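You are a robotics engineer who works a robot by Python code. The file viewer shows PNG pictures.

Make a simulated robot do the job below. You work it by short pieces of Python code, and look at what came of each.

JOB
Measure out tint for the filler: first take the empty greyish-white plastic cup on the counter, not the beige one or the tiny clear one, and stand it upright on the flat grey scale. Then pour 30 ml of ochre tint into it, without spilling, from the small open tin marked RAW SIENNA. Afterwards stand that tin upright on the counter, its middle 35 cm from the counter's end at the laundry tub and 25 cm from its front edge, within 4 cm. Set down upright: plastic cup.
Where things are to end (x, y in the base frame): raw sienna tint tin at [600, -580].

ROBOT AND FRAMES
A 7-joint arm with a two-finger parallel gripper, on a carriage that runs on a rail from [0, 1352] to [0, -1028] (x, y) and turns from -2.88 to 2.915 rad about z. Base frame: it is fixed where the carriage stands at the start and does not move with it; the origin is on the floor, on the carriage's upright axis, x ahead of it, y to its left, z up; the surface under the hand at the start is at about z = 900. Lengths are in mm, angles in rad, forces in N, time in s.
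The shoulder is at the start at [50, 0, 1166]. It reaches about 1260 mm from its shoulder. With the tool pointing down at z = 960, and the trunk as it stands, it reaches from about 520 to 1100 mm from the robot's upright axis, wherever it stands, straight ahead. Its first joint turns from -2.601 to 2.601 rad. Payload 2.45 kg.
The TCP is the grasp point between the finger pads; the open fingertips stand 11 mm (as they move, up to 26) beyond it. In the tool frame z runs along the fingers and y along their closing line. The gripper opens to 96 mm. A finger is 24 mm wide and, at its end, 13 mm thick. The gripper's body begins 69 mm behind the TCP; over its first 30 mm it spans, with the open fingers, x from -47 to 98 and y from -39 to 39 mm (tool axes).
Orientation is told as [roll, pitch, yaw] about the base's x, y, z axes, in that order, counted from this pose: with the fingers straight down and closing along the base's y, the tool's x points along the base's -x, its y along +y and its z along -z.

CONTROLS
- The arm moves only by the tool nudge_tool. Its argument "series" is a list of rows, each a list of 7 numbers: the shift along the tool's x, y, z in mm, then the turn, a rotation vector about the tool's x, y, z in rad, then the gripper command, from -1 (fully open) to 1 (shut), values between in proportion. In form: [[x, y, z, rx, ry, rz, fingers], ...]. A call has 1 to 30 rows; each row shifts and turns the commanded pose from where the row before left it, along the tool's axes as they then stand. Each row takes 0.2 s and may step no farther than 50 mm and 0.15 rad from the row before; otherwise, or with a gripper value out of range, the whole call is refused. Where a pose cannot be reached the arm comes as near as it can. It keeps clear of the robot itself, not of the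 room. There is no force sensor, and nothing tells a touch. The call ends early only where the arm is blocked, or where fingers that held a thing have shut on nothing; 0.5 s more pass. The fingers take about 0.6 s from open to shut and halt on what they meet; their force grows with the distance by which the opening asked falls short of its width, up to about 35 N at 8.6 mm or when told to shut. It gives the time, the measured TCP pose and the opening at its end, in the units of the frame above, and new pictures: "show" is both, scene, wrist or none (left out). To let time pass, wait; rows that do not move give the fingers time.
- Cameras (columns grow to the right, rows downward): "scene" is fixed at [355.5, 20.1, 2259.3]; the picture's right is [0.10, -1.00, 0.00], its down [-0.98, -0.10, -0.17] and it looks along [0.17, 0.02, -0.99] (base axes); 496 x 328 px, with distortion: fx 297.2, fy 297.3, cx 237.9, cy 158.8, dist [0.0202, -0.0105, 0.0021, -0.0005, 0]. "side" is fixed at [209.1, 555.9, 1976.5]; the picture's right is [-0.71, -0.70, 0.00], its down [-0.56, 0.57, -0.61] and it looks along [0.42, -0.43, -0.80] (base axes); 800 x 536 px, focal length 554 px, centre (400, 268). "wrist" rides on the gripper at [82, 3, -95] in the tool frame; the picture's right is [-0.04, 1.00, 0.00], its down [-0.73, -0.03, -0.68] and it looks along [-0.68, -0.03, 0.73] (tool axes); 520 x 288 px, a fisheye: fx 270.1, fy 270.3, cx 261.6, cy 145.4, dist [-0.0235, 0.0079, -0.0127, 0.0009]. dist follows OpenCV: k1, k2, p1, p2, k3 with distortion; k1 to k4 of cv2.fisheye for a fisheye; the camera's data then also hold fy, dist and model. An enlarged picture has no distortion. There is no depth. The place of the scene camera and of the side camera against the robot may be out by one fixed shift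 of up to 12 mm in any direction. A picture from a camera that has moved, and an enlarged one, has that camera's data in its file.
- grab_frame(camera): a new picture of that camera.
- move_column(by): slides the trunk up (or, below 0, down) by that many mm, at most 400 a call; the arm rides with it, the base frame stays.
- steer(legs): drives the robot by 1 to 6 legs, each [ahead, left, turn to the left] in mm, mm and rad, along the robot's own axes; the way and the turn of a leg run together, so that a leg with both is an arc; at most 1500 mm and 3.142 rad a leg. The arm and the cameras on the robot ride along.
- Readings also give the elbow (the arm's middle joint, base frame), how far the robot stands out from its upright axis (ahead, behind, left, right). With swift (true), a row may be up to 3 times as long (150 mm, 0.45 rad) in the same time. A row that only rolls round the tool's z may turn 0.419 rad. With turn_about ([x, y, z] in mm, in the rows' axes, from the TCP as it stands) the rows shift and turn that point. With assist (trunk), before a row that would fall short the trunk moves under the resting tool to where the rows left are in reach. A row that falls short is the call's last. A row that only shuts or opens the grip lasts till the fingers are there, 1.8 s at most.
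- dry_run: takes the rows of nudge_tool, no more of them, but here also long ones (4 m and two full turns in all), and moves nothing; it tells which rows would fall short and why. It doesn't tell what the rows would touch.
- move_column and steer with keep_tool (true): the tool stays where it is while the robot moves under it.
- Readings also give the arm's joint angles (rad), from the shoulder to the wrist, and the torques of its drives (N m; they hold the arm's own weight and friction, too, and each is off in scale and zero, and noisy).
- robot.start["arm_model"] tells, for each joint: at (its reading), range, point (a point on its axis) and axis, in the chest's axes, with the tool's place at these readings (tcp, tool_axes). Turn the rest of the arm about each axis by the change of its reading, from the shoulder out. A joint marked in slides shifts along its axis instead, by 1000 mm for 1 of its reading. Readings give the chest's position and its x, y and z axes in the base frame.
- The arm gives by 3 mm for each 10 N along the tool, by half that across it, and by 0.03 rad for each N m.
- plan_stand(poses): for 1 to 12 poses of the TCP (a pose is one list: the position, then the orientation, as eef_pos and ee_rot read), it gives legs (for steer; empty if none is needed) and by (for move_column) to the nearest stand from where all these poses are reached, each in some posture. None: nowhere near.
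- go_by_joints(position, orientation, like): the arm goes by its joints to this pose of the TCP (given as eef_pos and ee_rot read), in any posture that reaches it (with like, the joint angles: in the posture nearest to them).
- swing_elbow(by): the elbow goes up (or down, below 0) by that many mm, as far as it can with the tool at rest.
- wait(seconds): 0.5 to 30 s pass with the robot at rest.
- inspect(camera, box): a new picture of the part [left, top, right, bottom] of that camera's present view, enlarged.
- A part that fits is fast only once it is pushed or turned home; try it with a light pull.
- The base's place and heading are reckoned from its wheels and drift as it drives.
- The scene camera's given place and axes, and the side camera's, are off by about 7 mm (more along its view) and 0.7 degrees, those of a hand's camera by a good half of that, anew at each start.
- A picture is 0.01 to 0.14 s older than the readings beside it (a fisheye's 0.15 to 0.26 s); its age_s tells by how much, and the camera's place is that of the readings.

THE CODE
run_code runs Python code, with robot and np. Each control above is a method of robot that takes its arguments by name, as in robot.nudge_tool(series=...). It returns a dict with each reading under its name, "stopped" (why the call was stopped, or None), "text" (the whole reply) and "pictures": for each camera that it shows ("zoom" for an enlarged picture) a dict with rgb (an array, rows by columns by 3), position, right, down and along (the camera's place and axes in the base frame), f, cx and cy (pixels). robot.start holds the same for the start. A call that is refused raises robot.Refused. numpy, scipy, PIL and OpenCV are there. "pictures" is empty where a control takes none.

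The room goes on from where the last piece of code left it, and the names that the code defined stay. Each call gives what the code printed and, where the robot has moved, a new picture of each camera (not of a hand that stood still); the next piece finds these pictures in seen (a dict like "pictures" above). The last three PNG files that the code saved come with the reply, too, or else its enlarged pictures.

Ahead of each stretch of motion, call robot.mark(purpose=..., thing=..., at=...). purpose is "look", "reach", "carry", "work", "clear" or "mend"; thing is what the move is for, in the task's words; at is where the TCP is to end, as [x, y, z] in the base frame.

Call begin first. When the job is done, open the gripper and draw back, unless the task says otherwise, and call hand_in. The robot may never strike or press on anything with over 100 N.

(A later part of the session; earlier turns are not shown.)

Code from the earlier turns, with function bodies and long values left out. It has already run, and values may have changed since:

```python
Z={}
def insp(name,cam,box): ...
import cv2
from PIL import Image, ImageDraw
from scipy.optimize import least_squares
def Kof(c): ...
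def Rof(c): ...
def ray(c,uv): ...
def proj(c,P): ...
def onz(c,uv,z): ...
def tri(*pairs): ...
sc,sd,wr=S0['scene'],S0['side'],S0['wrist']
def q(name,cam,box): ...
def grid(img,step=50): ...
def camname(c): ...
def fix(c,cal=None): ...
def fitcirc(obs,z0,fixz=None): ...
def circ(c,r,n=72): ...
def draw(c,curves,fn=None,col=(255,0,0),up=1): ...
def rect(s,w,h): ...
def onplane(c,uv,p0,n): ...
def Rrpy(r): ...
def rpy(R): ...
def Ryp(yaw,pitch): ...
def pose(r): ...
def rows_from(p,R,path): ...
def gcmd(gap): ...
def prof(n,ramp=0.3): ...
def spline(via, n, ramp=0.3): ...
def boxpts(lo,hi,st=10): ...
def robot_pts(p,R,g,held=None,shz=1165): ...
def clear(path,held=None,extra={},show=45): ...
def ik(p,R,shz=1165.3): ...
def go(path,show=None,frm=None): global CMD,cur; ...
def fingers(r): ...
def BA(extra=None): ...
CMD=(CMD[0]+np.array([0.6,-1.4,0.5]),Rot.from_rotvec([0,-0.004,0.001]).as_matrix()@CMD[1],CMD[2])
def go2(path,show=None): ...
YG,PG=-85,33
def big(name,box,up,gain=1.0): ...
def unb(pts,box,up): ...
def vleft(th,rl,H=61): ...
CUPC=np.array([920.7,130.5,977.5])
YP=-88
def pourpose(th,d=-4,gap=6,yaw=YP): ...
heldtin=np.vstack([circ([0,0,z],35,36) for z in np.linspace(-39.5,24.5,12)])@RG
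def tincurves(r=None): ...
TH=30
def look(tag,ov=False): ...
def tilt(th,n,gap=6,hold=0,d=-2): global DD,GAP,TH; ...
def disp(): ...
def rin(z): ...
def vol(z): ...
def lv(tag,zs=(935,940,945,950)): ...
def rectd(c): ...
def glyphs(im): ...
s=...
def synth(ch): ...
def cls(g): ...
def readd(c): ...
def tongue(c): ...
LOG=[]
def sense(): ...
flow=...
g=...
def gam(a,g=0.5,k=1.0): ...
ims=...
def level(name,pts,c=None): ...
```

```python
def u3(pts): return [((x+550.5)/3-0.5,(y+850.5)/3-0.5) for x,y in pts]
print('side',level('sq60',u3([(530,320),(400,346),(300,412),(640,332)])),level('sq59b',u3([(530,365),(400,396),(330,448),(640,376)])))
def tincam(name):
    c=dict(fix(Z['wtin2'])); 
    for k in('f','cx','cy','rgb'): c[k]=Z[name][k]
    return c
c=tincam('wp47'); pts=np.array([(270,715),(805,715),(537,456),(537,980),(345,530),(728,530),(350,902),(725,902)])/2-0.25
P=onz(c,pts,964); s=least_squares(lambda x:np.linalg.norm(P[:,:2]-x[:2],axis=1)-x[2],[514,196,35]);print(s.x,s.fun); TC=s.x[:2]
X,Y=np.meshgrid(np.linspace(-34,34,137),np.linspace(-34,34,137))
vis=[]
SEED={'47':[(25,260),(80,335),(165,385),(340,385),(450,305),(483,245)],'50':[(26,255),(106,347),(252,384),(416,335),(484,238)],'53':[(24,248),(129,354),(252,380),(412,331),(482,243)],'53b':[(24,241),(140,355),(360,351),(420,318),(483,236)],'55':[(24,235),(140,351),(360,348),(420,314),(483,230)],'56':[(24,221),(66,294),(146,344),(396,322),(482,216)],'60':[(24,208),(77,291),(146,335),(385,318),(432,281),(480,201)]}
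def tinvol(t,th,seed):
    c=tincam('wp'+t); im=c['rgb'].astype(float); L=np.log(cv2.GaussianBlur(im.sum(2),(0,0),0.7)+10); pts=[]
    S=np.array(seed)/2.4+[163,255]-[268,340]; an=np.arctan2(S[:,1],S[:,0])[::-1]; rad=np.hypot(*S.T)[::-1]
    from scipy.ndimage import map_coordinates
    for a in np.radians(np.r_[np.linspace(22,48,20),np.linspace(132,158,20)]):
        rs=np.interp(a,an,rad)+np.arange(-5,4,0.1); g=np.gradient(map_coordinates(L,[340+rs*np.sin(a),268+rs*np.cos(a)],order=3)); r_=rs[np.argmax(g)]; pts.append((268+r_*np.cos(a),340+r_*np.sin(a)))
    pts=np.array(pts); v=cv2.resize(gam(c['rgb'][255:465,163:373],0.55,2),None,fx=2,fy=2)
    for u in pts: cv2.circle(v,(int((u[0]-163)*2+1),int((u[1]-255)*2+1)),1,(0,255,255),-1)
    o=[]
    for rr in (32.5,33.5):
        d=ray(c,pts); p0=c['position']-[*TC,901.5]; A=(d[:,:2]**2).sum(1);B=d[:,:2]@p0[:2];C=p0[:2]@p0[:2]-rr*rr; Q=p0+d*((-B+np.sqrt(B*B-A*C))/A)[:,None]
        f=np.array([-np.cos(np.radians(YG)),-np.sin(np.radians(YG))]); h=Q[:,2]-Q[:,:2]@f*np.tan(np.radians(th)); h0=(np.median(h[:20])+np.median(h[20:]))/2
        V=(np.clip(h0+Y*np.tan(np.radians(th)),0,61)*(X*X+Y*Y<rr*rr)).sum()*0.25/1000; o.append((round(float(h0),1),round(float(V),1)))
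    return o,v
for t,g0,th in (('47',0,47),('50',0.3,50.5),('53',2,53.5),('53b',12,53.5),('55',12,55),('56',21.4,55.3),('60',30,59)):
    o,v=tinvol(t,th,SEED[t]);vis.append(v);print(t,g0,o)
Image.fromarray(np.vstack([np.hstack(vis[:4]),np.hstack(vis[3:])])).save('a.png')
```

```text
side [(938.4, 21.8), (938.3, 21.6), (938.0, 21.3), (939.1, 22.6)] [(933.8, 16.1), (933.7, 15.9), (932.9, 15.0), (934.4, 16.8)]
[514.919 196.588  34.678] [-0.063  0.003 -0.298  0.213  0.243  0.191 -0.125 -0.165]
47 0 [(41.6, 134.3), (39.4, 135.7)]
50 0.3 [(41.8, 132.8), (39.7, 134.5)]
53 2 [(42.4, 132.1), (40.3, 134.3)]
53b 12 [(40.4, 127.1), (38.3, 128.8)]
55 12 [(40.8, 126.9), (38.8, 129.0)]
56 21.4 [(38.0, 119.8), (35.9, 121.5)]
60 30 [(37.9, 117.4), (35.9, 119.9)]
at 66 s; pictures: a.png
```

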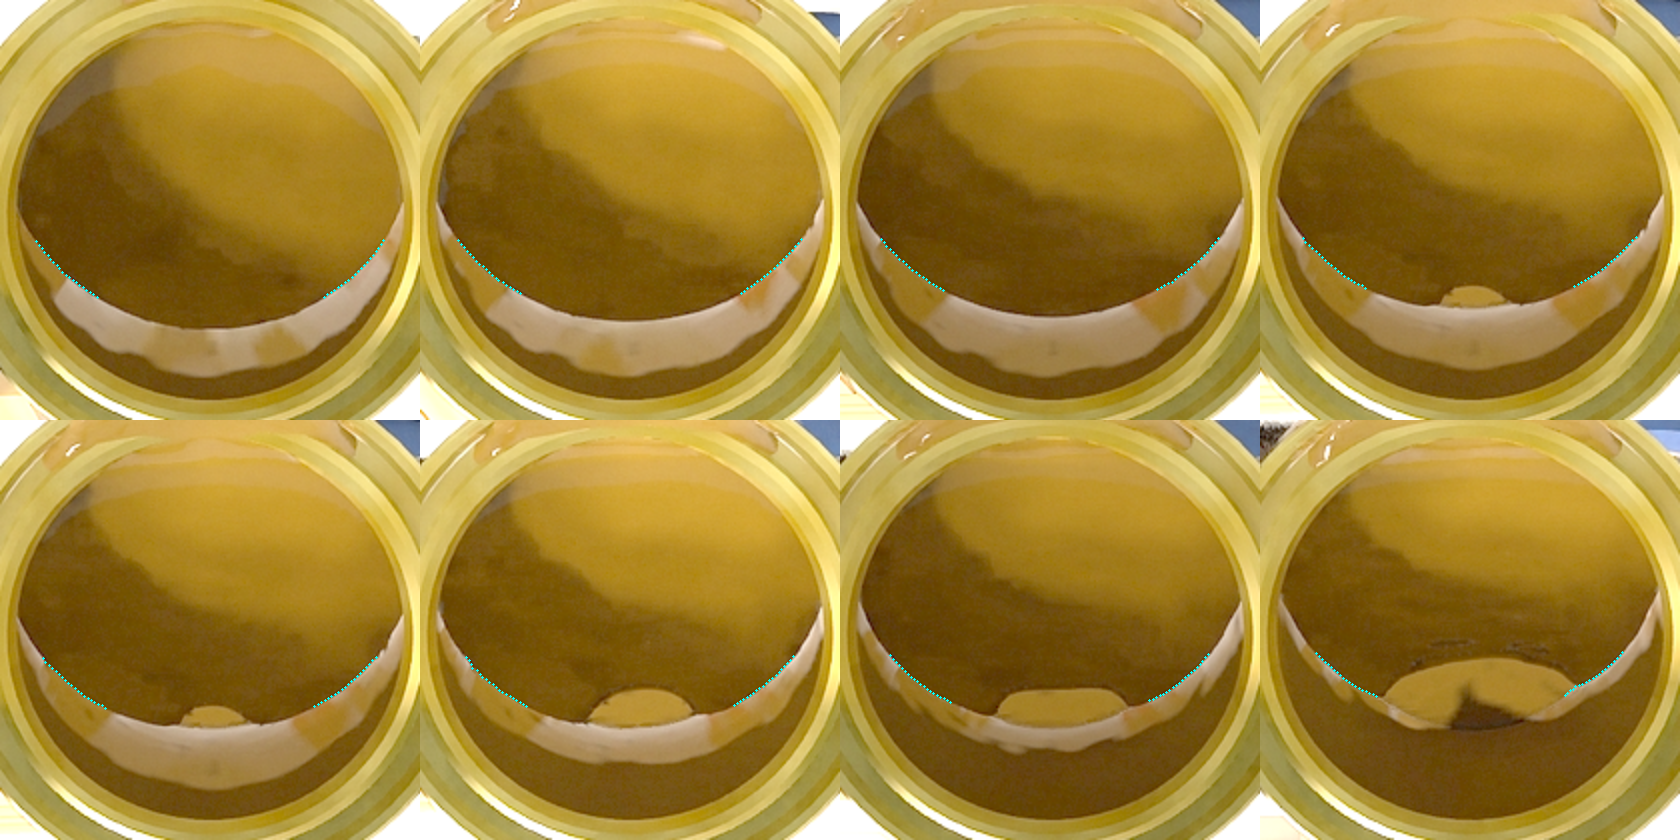

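```python
LOG=[]
REF='wp60'
def sense():
    c=robot.inspect(camera='side',box=[268,208,368,305])['pictures']['zoom']; w=robot.inspect(camera='wrist',box=[120,0,400,200])['pictures']['zoom']
    g,e=readd(c); k=float((tongue(w)*tongue(Z[REF])).mean()); LOG.append((TH,g,k,c,w)); print('  TH',round(TH,1),'g',g,e,'same',round(k,2))
    if g is not None and g<30: g=None
    return g,k
clear([pourpose(t,d=13,gap=7) for t in (60,63,66)],heldtin,extra={'cup':(920.7,130.5,27,977.5)})
flow=False; first=True
while TH<65.5:
    if first: tilt(64,4,d=13,gap=7); first=False
    else: tilt(TH+0.8,1,d=13,gap=7,hold=1)
    g,k=sense()
    if k<0.7 or g is None or g>=37: flow=True;break
if flow:
    tilt(63.2,1,d=13,gap=7); g,k=sense()
    hist=[g]
    for i in range(12):
        if g is None or g>=42:
            tilt(55,3,d=13,gap=7,hold=3); sense(); break
        if len(hist)>=5 and max(hist[-4:])-min(hist[-4:])<=0: break
        print(robot.wait(seconds=0.5)['time']); g,k=sense(); hist.append(g)
look('63');lv('63')
```

```text
L 892 896 {('cup', 'held'): (7, 2), ('cup', 'fing'): (25, 2), ('peg', 'wrist'): (40, 0)}
t 67.2 pos [ 922.2  108.1 1025.2] err [0.657 1.73  0.134] roterr [0.001 0.    0.001] gap 66.6 stopped None chest [-0.4, 0.6, 1166.4] q [-0.246, 1.62, 0.223, 0.213, -0.532, -1.721, 1.726]
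  TH 64 g 35 [0.04, 0.05] same 0.58
t 67.7 pos [ 922.3  108.1 1025.6] err [0.748 2.009 0.304] roterr [-0.005 -0.001  0.001] gap 66.6 stopped None chest [-0.4, 0.6, 1166.4] q [-0.244, 1.621, 0.223, 0.213, -0.525, -1.719, 1.724]
  TH 63.2 g 35 [0.04, 0.05] same 0.59
68.2
  TH 63.2 g 35 [0.04, 0.05] same 0.58
68.7
  TH 63.2 g 35 [0.04, 0.05] same 0.58
69.2
  TH 63.2 g 35 [0.04, 0.05] same 0.58
69.7
  TH 63.2 g 35 [0.04, 0.05] same 0.58
at 70 s; pictures: scene, wrist, side, a.png, b.png, c.png
```

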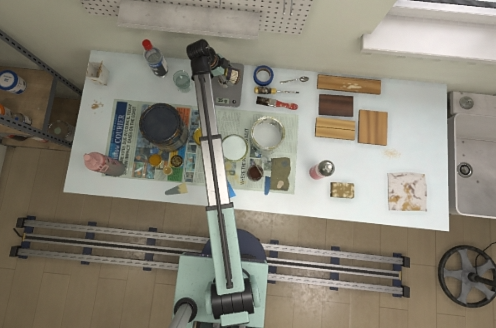

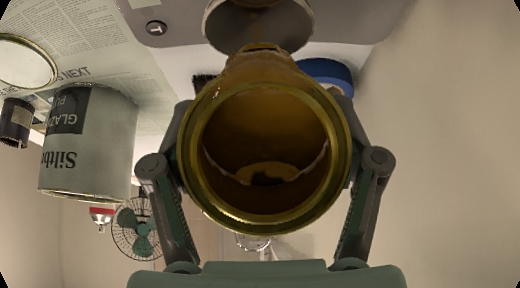

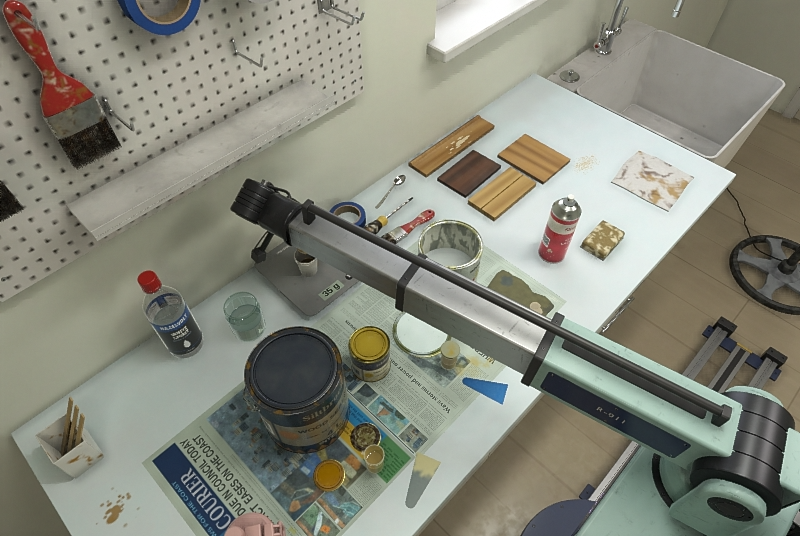

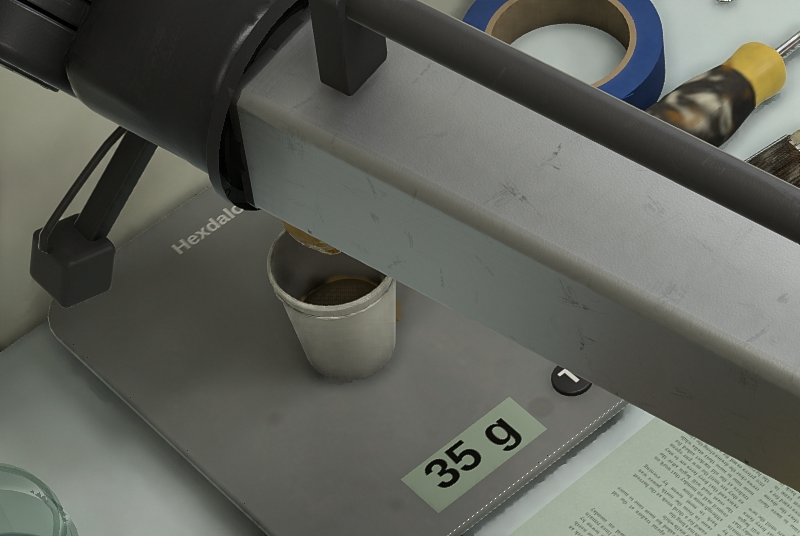

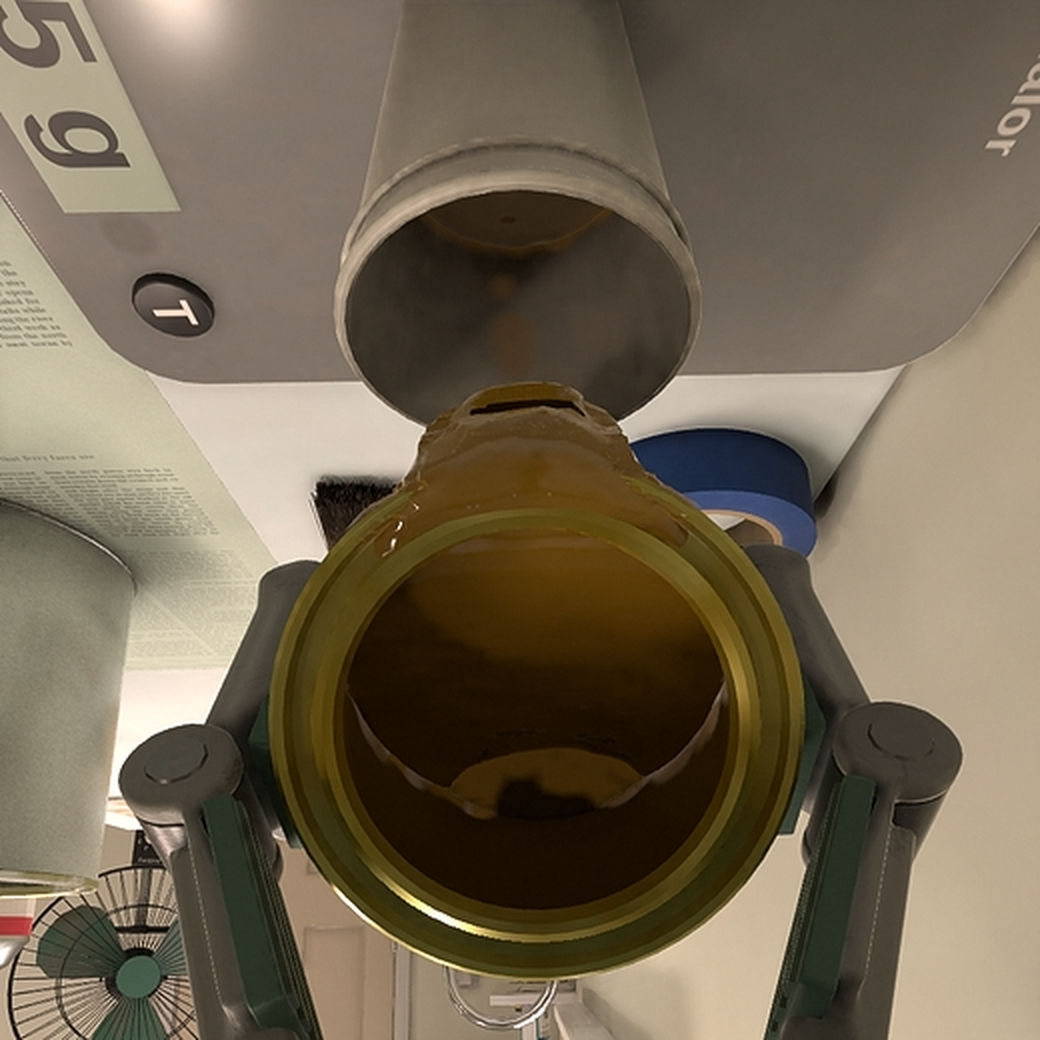

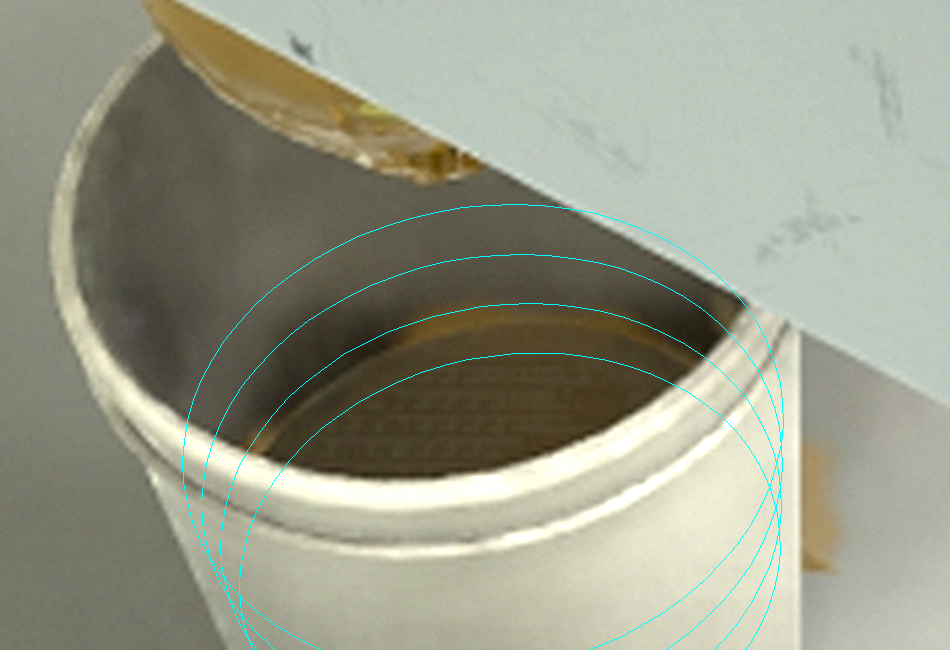

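```python
LOG=[]
Z['ref']=Z['wp63'];REF='ref'
flow=False; first=True
while TH<66.5:
    tilt(64.6 if first else TH+0.7,1,d=12,gap=7,hold=1); first=False
    g,k=sense(); Z['ref']=LOG[-1][4]
    if k<0.62 or g is None or g>=37: flow=True;break
if flow:
    tilt(63.3,1,d=12,gap=7); g,k=sense()
    hist=[g]
    for i in range(12):
        if g is None or g>=42:
            tilt(55,3,d=13,gap=7,hold=3); sense(); break
        if len(hist)>=4 and max(hist[-4:])-min(hist[-4:])<=0: break
        print(robot.wait(seconds=0.5)['time']); g,k=sense(); hist.append(g); Z['ref']=LOG[-1][4]
look('64');lv('64')
```

```text
t 70.5 pos [ 921.5  105.9 1023.5] err [-0.07   0.315 -0.924] roterr [ 0.001  0.    -0.   ] gap 66.6 stopped None chest [-0.4, 0.6, 1166.4] q [-0.248, 1.618, 0.223, 0.213, -0.545, -1.721, 1.728]
  TH 64.6 g 35 [0.04, 0.05] same 0.98
t 71.1 pos [ 921.1  107.2 1023.2] err [-0.461  1.36  -1.049] roterr [ 0.006 -0.001  0.001] gap 66.6 stopped None chest [-0.4, 0.6, 1166.4] q [-0.25, 1.616, 0.223, 0.213, -0.553, -1.721, 1.73]
  TH 65.3 g 35 [0.04, 0.05] same 0.61
t 71.7 pos [ 920.5  105.  1026. ] err [-1.086 -0.126  1.237] roterr [-0.004  0.001  0.002] gap 66.6 stopped None chest [-0.4, 0.5, 1166.4] q [-0.243, 1.621, 0.222, 0.211, -0.527, -1.721, 1.724]
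  TH 63.3 g 34 [0.04, 0.12] same 0.08
72.3
  TH 63.3 g 42 [0.11, 0.04] same 0.48
t 73.6 pos [ 921.6  103.4 1028. ] err [-0.037 -0.259 -0.262] roterr [0.001 0.001 0.001] gap 66.6 stopped None chest [-0.4, 0.6, 1166.4] q [-0.209, 1.642, 0.22, 0.209, -0.38, -1.703, 1.705]
  TH 55 g 45 [0.11, 0.04] same 0.41
at 74 s; pictures: scene, wrist, side, a.png, b.png, c.png
```

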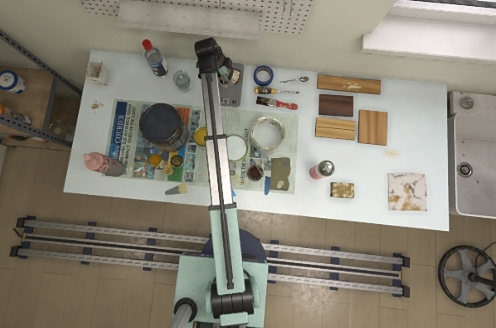

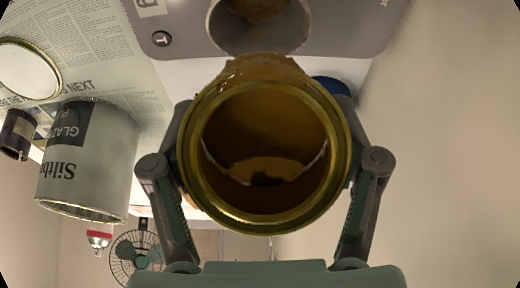

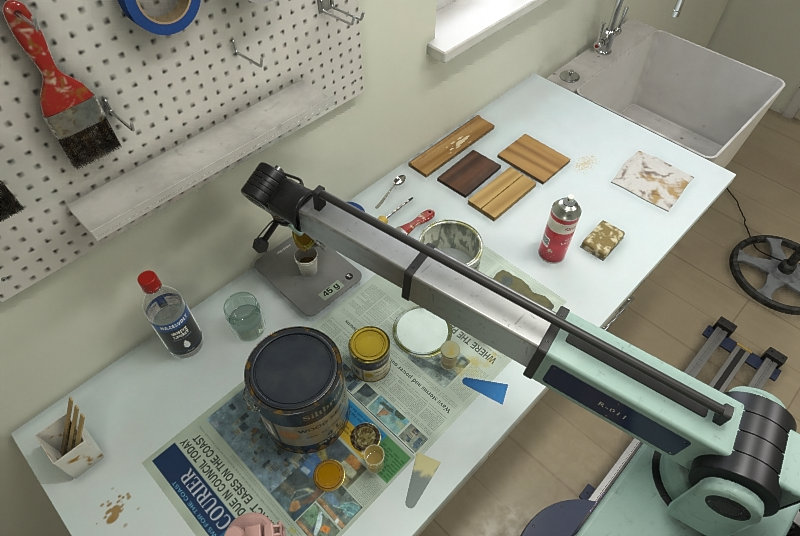

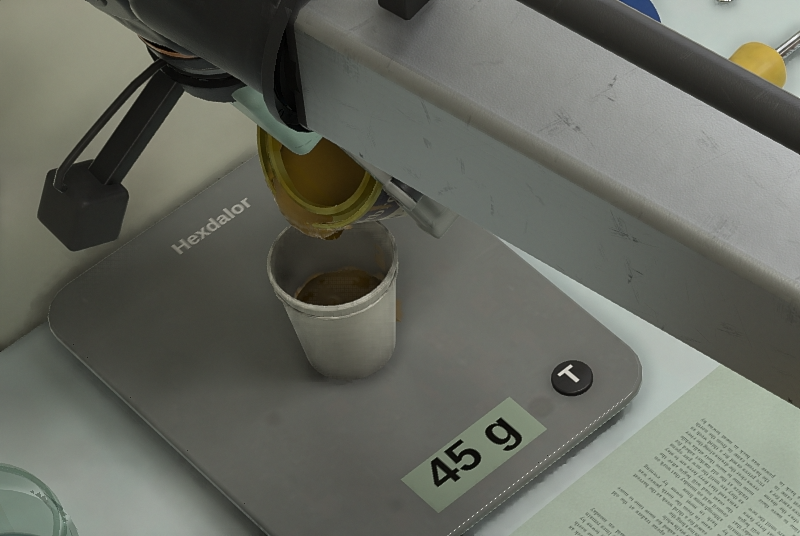

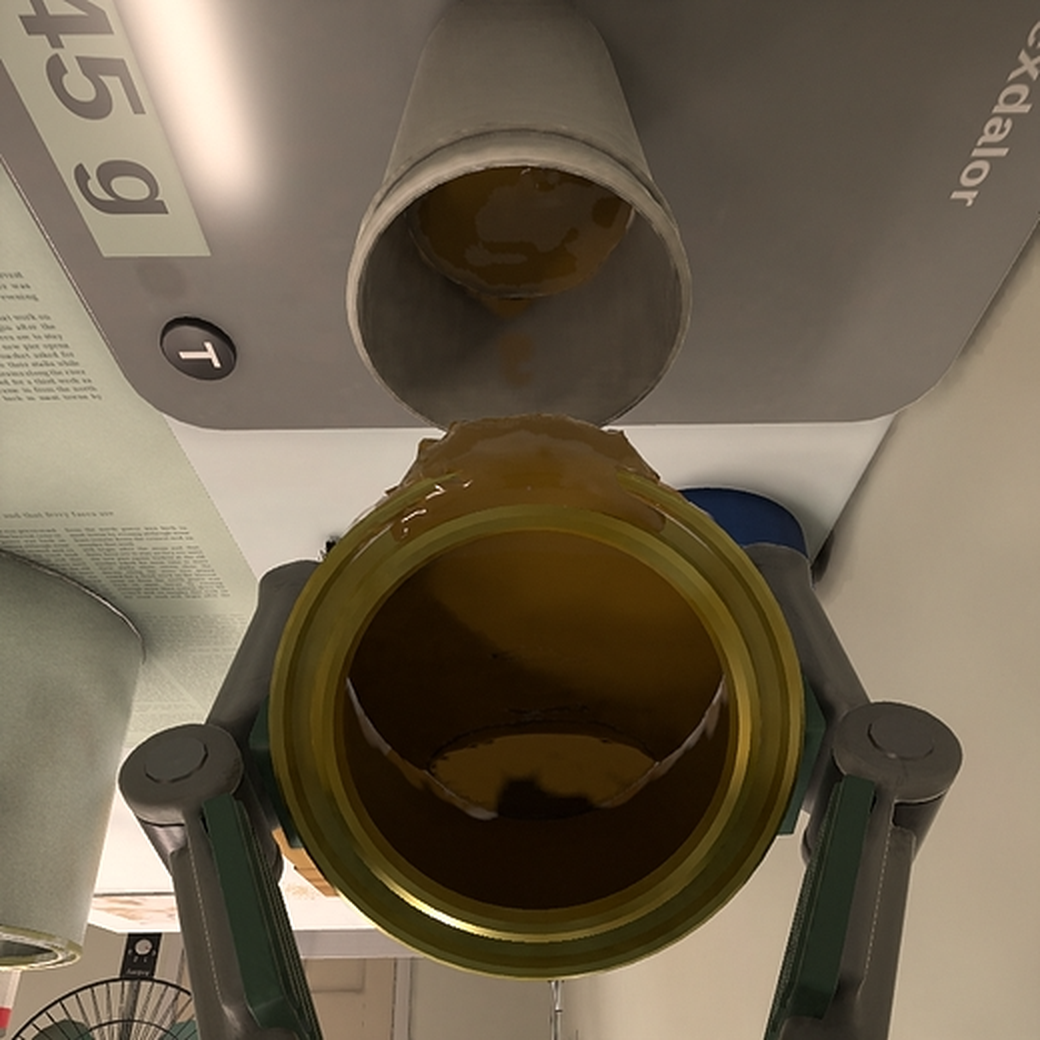

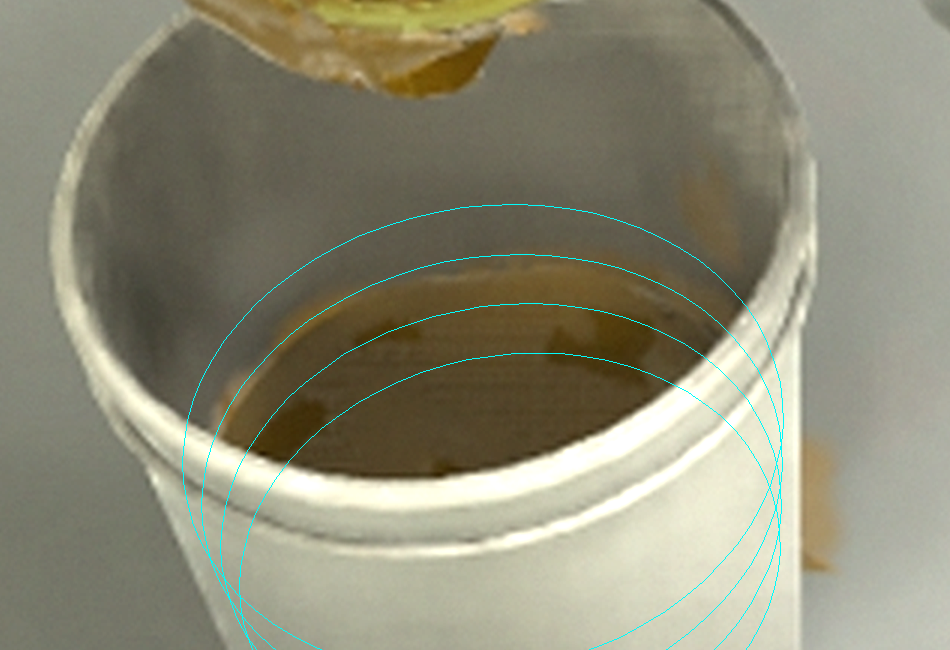

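```python
print(level('sq64',u3([(530,264),(400,278),(270,365),(640,272)])))
def Bpose(th,yB,zB):
    t=np.radians(th); f=np.array([-np.cos(np.radians(YP)),-np.sin(np.radians(YP)),0]); B=CUPC+f*yB+[0,0,zB]
    return B-f*(34.5*np.cos(t)-39.5*np.sin(t))-np.array([0,0,-34.5*np.sin(t)-39.5*np.cos(t)])
via=[[*CMD[0],YP,PG-55,56]]+[[*Bpose(*a),YP,PG-a[0],56] for a in[(45,-30,7),(35,-22,9),(20,-13,9),(0,-3,10)]]
print(np.array(via))
path=spline(via,16,0.3)
clear(path,heldtin,extra={'cup':(920.7,130.5,27,977.5)})
rows=np.array(rows_from(*CMD[:2],path));print(np.linalg.norm(rows[:,3:6],axis=1).max())
robot.mark(purpose='work',thing='RAW SIENNA tint tin: end the pour, right it over the cup',at=path[-1][0].tolist())
go2(path+[path[-1]]*3);look('up')
```

```text
[(944.1, 29.2), (944.7, 30.1), (944.2, 29.3), (945.4, 31.1)]
[[ 921.637  103.659 1028.262  -88.     -22.      56.   ]
 [ 921.624  104.052 1036.826  -88.     -12.      56.   ]
 [ 921.663  102.912 1038.645  -88.      -2.      56.   ]
 [ 921.814   98.61  1035.418  -88.      13.      56.   ]
 [ 922.009   93.023 1027.     -88.      33.      56.   ]]
L 877 889 {('cup', 'held'): (7, 0), ('shelf', 'wrist'): (23, 6), ('cup', 'fing'): (28, 0), ('peg', 'wrist'): (38, 5)}
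0.08709797453296184
t 77.6 pos [ 922.6   93.7 1027.6] err [0.591 0.677 0.6  ] roterr [-0.006  0.001 -0.   ] gap 66.6 stopped None chest [-0.4, 0.6, 1166.4] q [0.028, 1.62, 0.215, 0.204, 0.572, -1.649, 1.546]
at 78 s; pictures: scene, wrist, side, a.png, b.png, c.png
```

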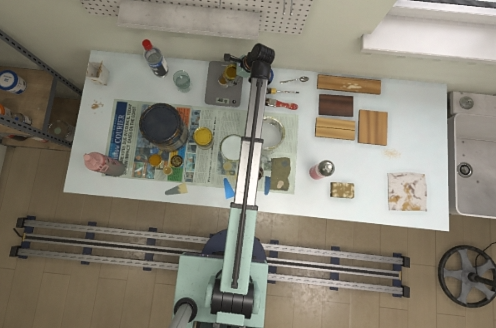

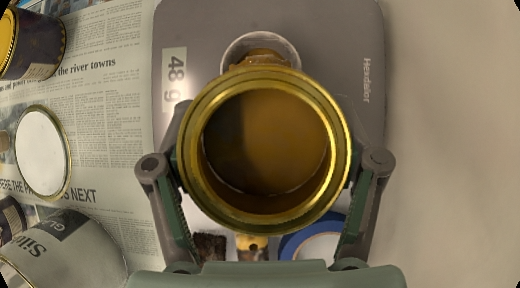

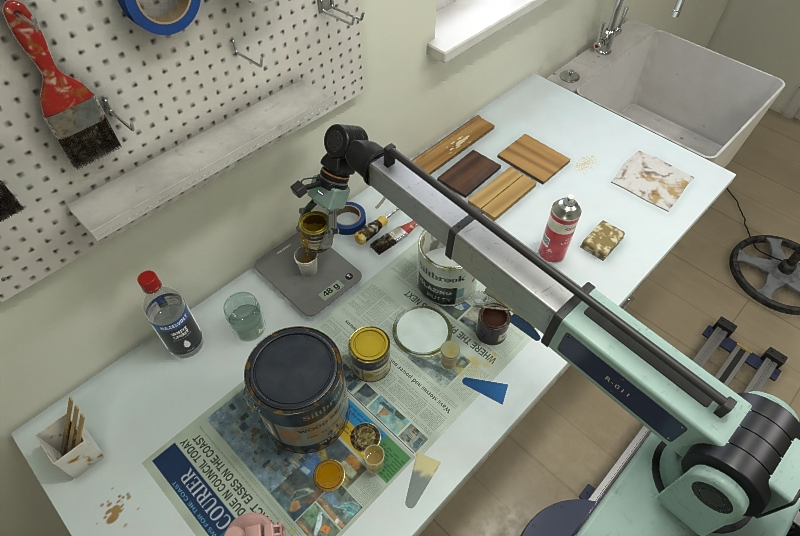

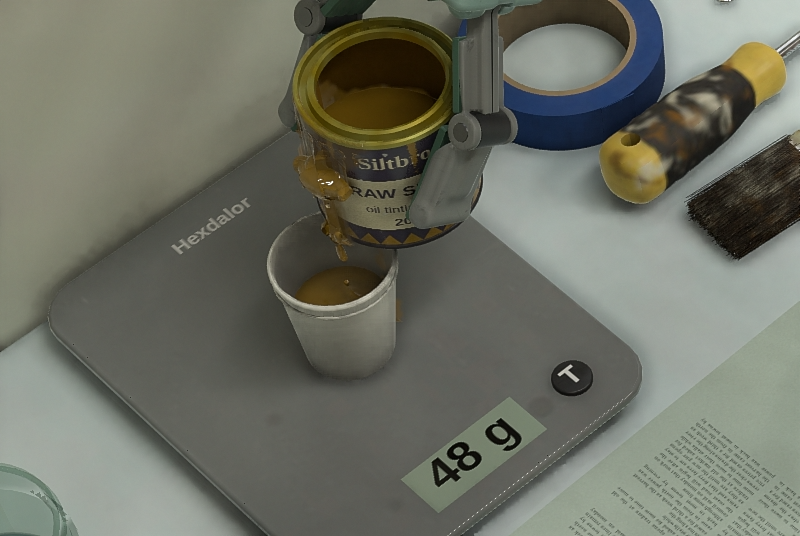

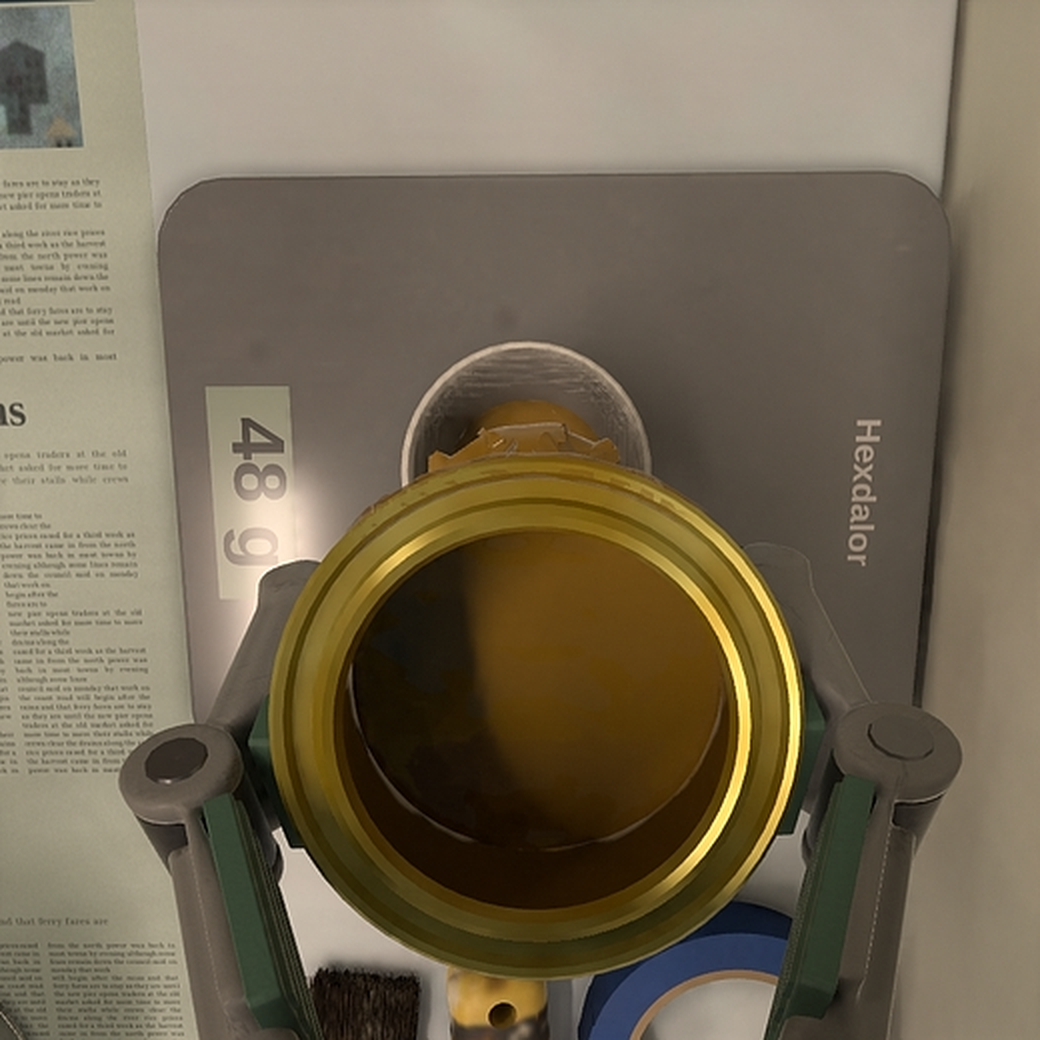

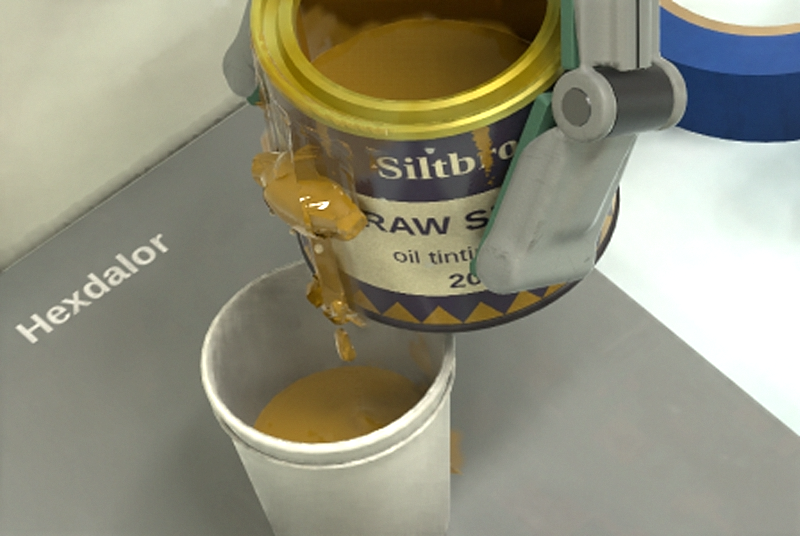

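```python
print(robot.wait(seconds=1.0)['time']);look('up2')
```

```text
80.0
at 80 s; pictures: scene, wrist, side, a.png, b.png, c.png
```

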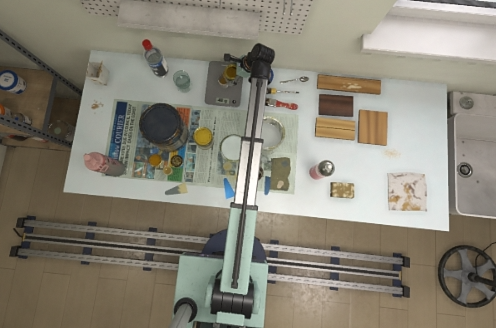

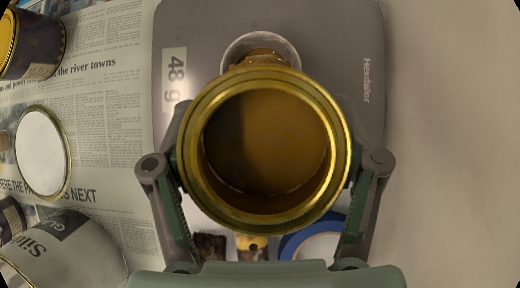

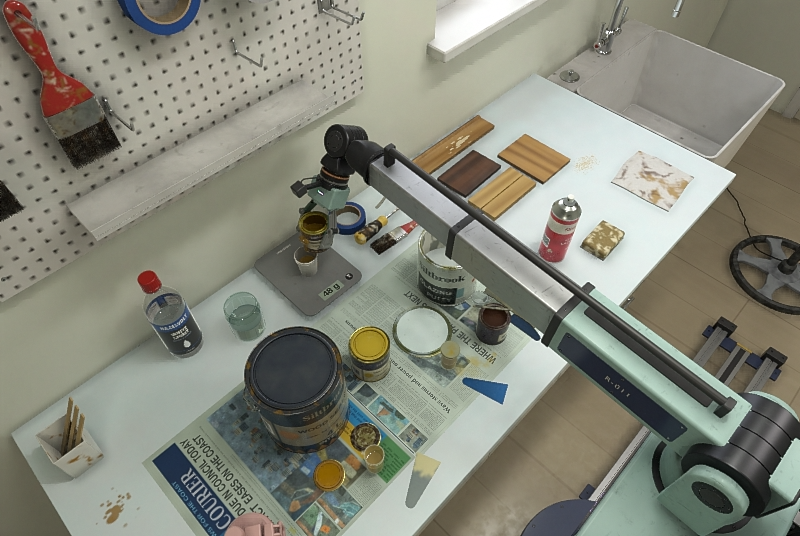

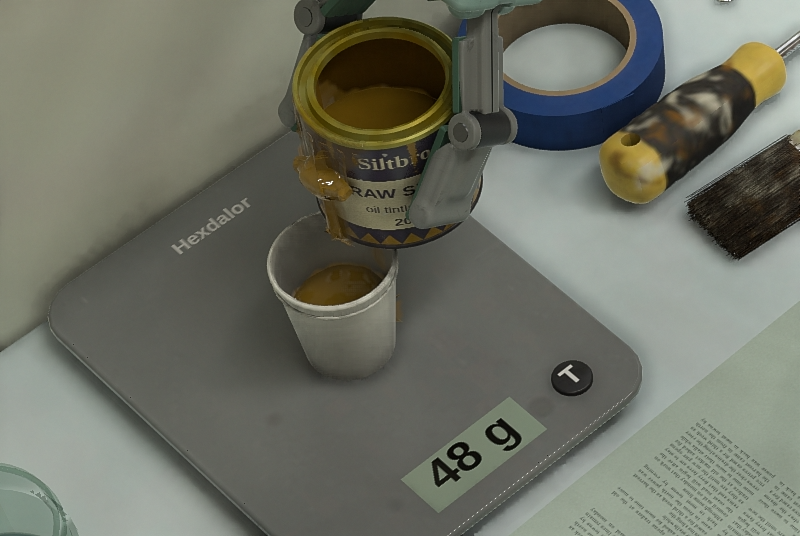

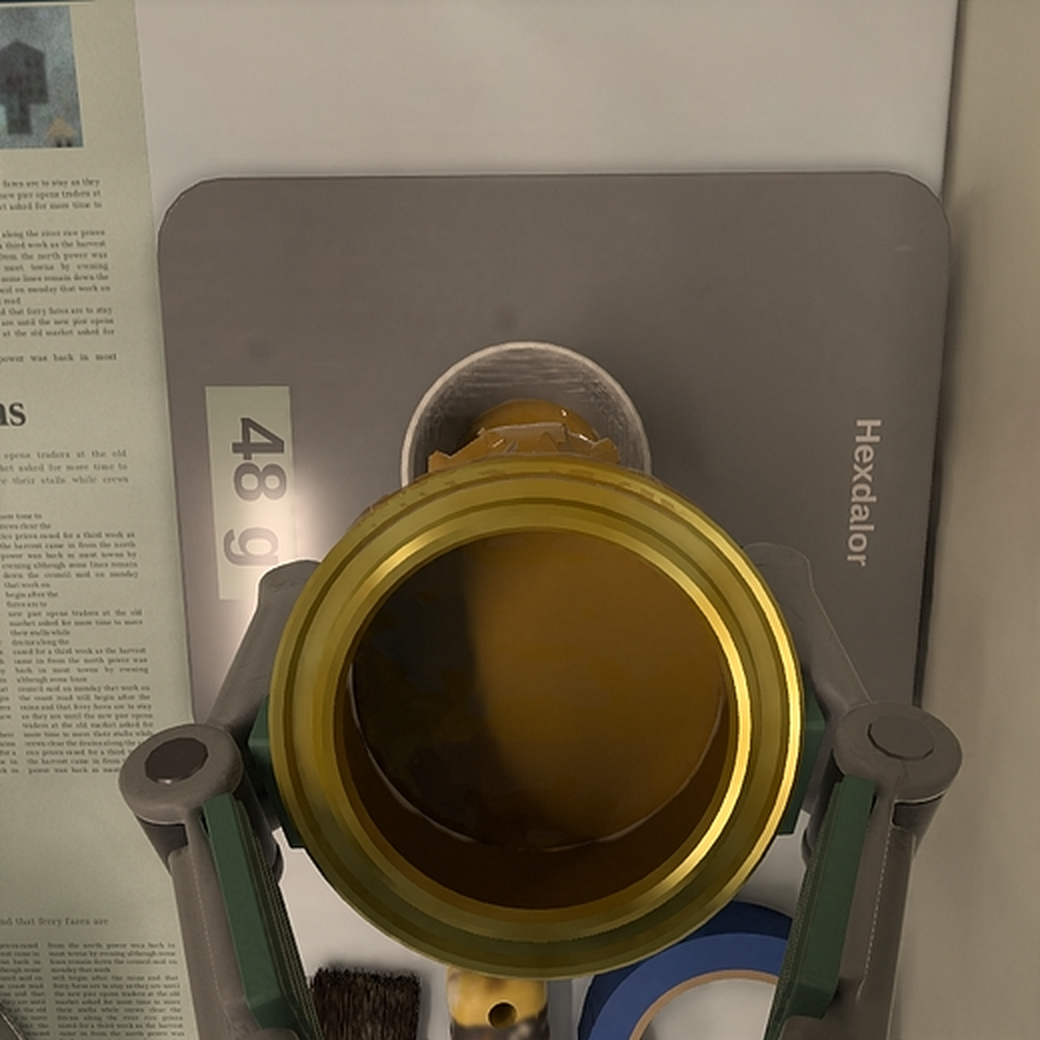

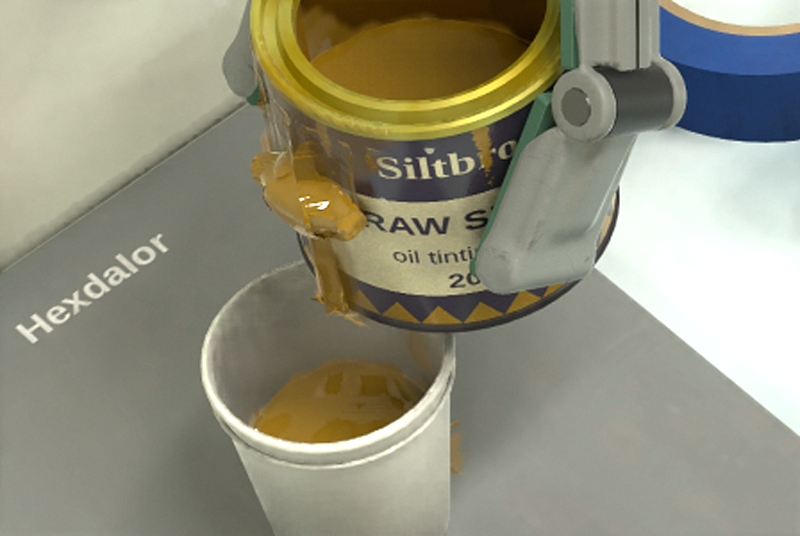

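```python
YF=-135; PL=np.array([599,-579.5,938.6])
path=spline([[*CMD[0],YP,PG,56],[912,20,1036,-91,PG,56],[868,-170,1042,-103,PG,56],[745,-420,1030,-123,PG,56],[625,-560,992,-134,PG,56],[600,-579,958,YF,PG,56],[*PL,YF,PG,56]],30,0.35)
clear(path,heldtin,extra={'cup':(920.7,130.5,27,977.5)})
P=np.array([CMD[0]]*2+[a[0] for a in path]+[path[-1][0]]);print('max step',np.linalg.norm(np.diff(P,axis=0),axis=1).max(),'max acc',np.linalg.norm(np.diff(P,2,axis=0),axis=1).max()/0.04, ik(*path[-1][:2]))
txt=robot.dry_run(series=rows_from(*CMD[:2],path))['text'];print(txt)
assert 'every row is in reach' in txt
robot.mark(purpose='carry',thing='RAW SIENNA tint tin',at=PL.tolist())
go2(path)
u=proj(fix(sd),PL);q('fin_s','side',[u[0]-45,u[1]-35,u[0]+45,u[1]+35]);q('cupfin_c','scene',[203,66,253,106]);q('cupfin_s','side',[275,235,355,305])
```

```text
L 790 877 {('cup', 'held'): (10, 0), ('cup', 'fing'): (31, 0), ('peg', 'wrist'): (40, 0)}
max step 42.72333170225987 max acc 308.3967803826209 [  0.91    1.514 791.096   0.571  -1.59    1.435]
every row is in reach
t 86.1 pos [ 596.6 -577.5  938.8] err [-2.4  2.   0.2] roterr [ 0.     0.003 -0.002] gap 66.6 stopped None chest [-0.5, 0.6, 1166.4] q [0.958, 1.515, 0.178, 0.171, 0.565, -1.618, 1.398]
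at 86 s; pictures: scene, wrist, side, 235_zoom.png, 236_zoom.png, 237_zoom.png
```

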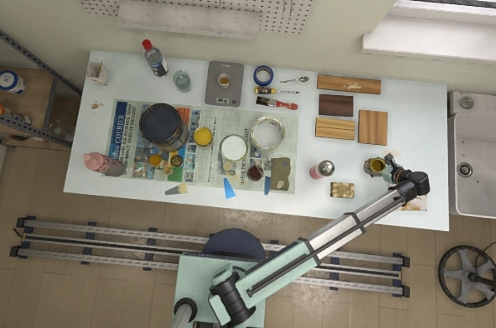

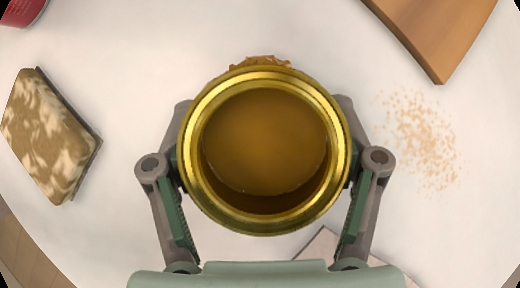

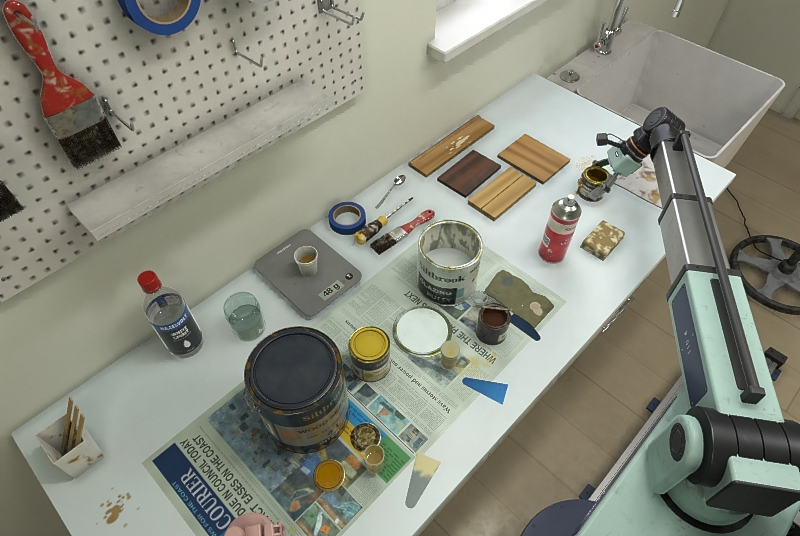

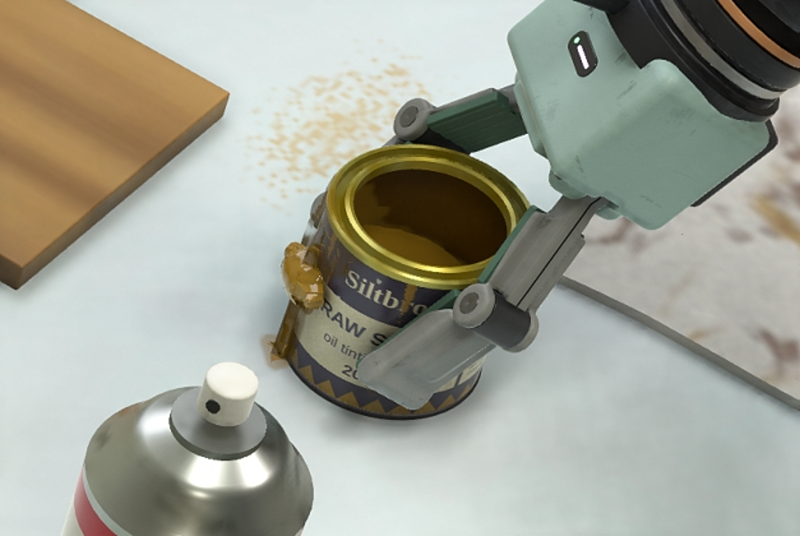

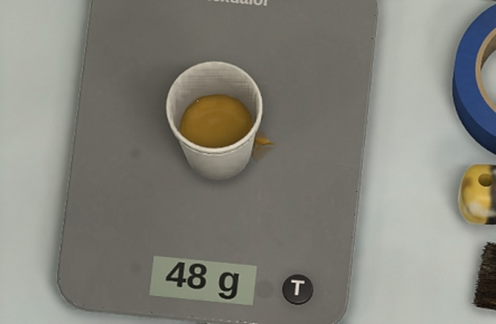

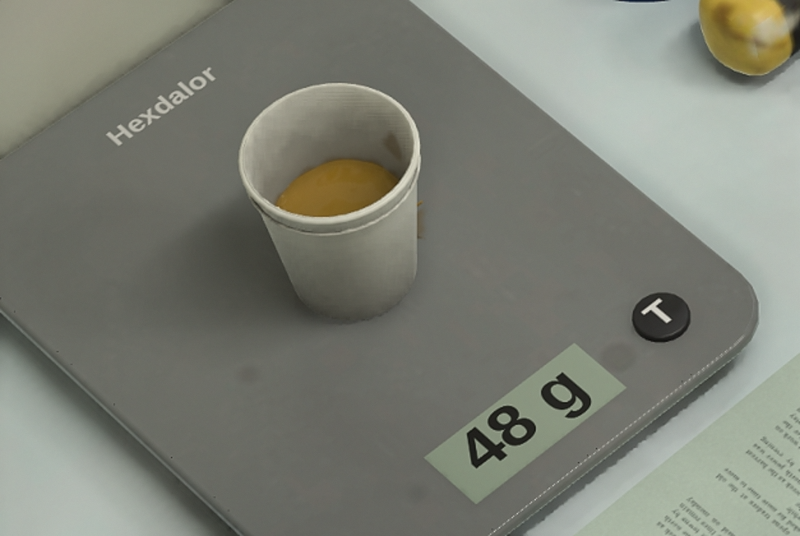

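```python
RF=CMD[1]; end=PL-RF[:,2]*90+[0,0,70]
robot.mark(purpose='clear',thing='RAW SIENNA tint tin',at=end.tolist())
path=[(CMD[0],RF,-1.0)]+spline([[*PL,YF,PG,96],[*(PL-RF[:,2]*50+[0,0,15]),YF,PG,96],[*end,YF,PG,96]],9,0.4)
clear(path,extra={'tin':(598,-579,35,964)})
go2(path)
u=proj(fix(sd),PL);q('fin_s','side',[u[0]-40,u[1]-30,u[0]+40,u[1]+30]);u=proj(fix(sc),PL);q('fin_c','scene',[u[0]-24,u[1]-16,u[0]+24,u[1]+16]);q('sqfin','side',[280,222,345,272]);q('route','side',[300,100,640,330]);q('ccfin','scene',[203,64,245,92])
cv=[circ([600,-580,963.5],34.9),circ([600,-580,899.5],34.8)]
a=Image.new('RGB',(1296,648));a.paste(draw(Z['fin_s'],cv),(0,0));a.paste(draw(Z['fin_c'],cv),(800,0));a.paste(draw(Z['ccfin'],[circ([920.7,130.7,944.7],rin(944.7))],col=(0,255,255)),(800,324));a.save('a.png')
Image.fromarray(Z['route']['rgb']).save('b.png');lv('fin')
```

```text
L 791 804 {('tin', 'fing'): (12, 2), ('tin', 'body'): (29, 0)}
t 88.9 pos [ 563.1 -613.5 1085. ] err [-1.239  0.661  0.92 ] roterr [-0.001  0.002 -0.003] gap 95.8 stopped None chest [-0.5, 0.6, 1166.4] q [1.018, 1.695, 0.187, 0.178, 0.572, -1.799, 1.445]
at 89 s; pictures: scene, wrist, side, a.png, b.png, c.png
```

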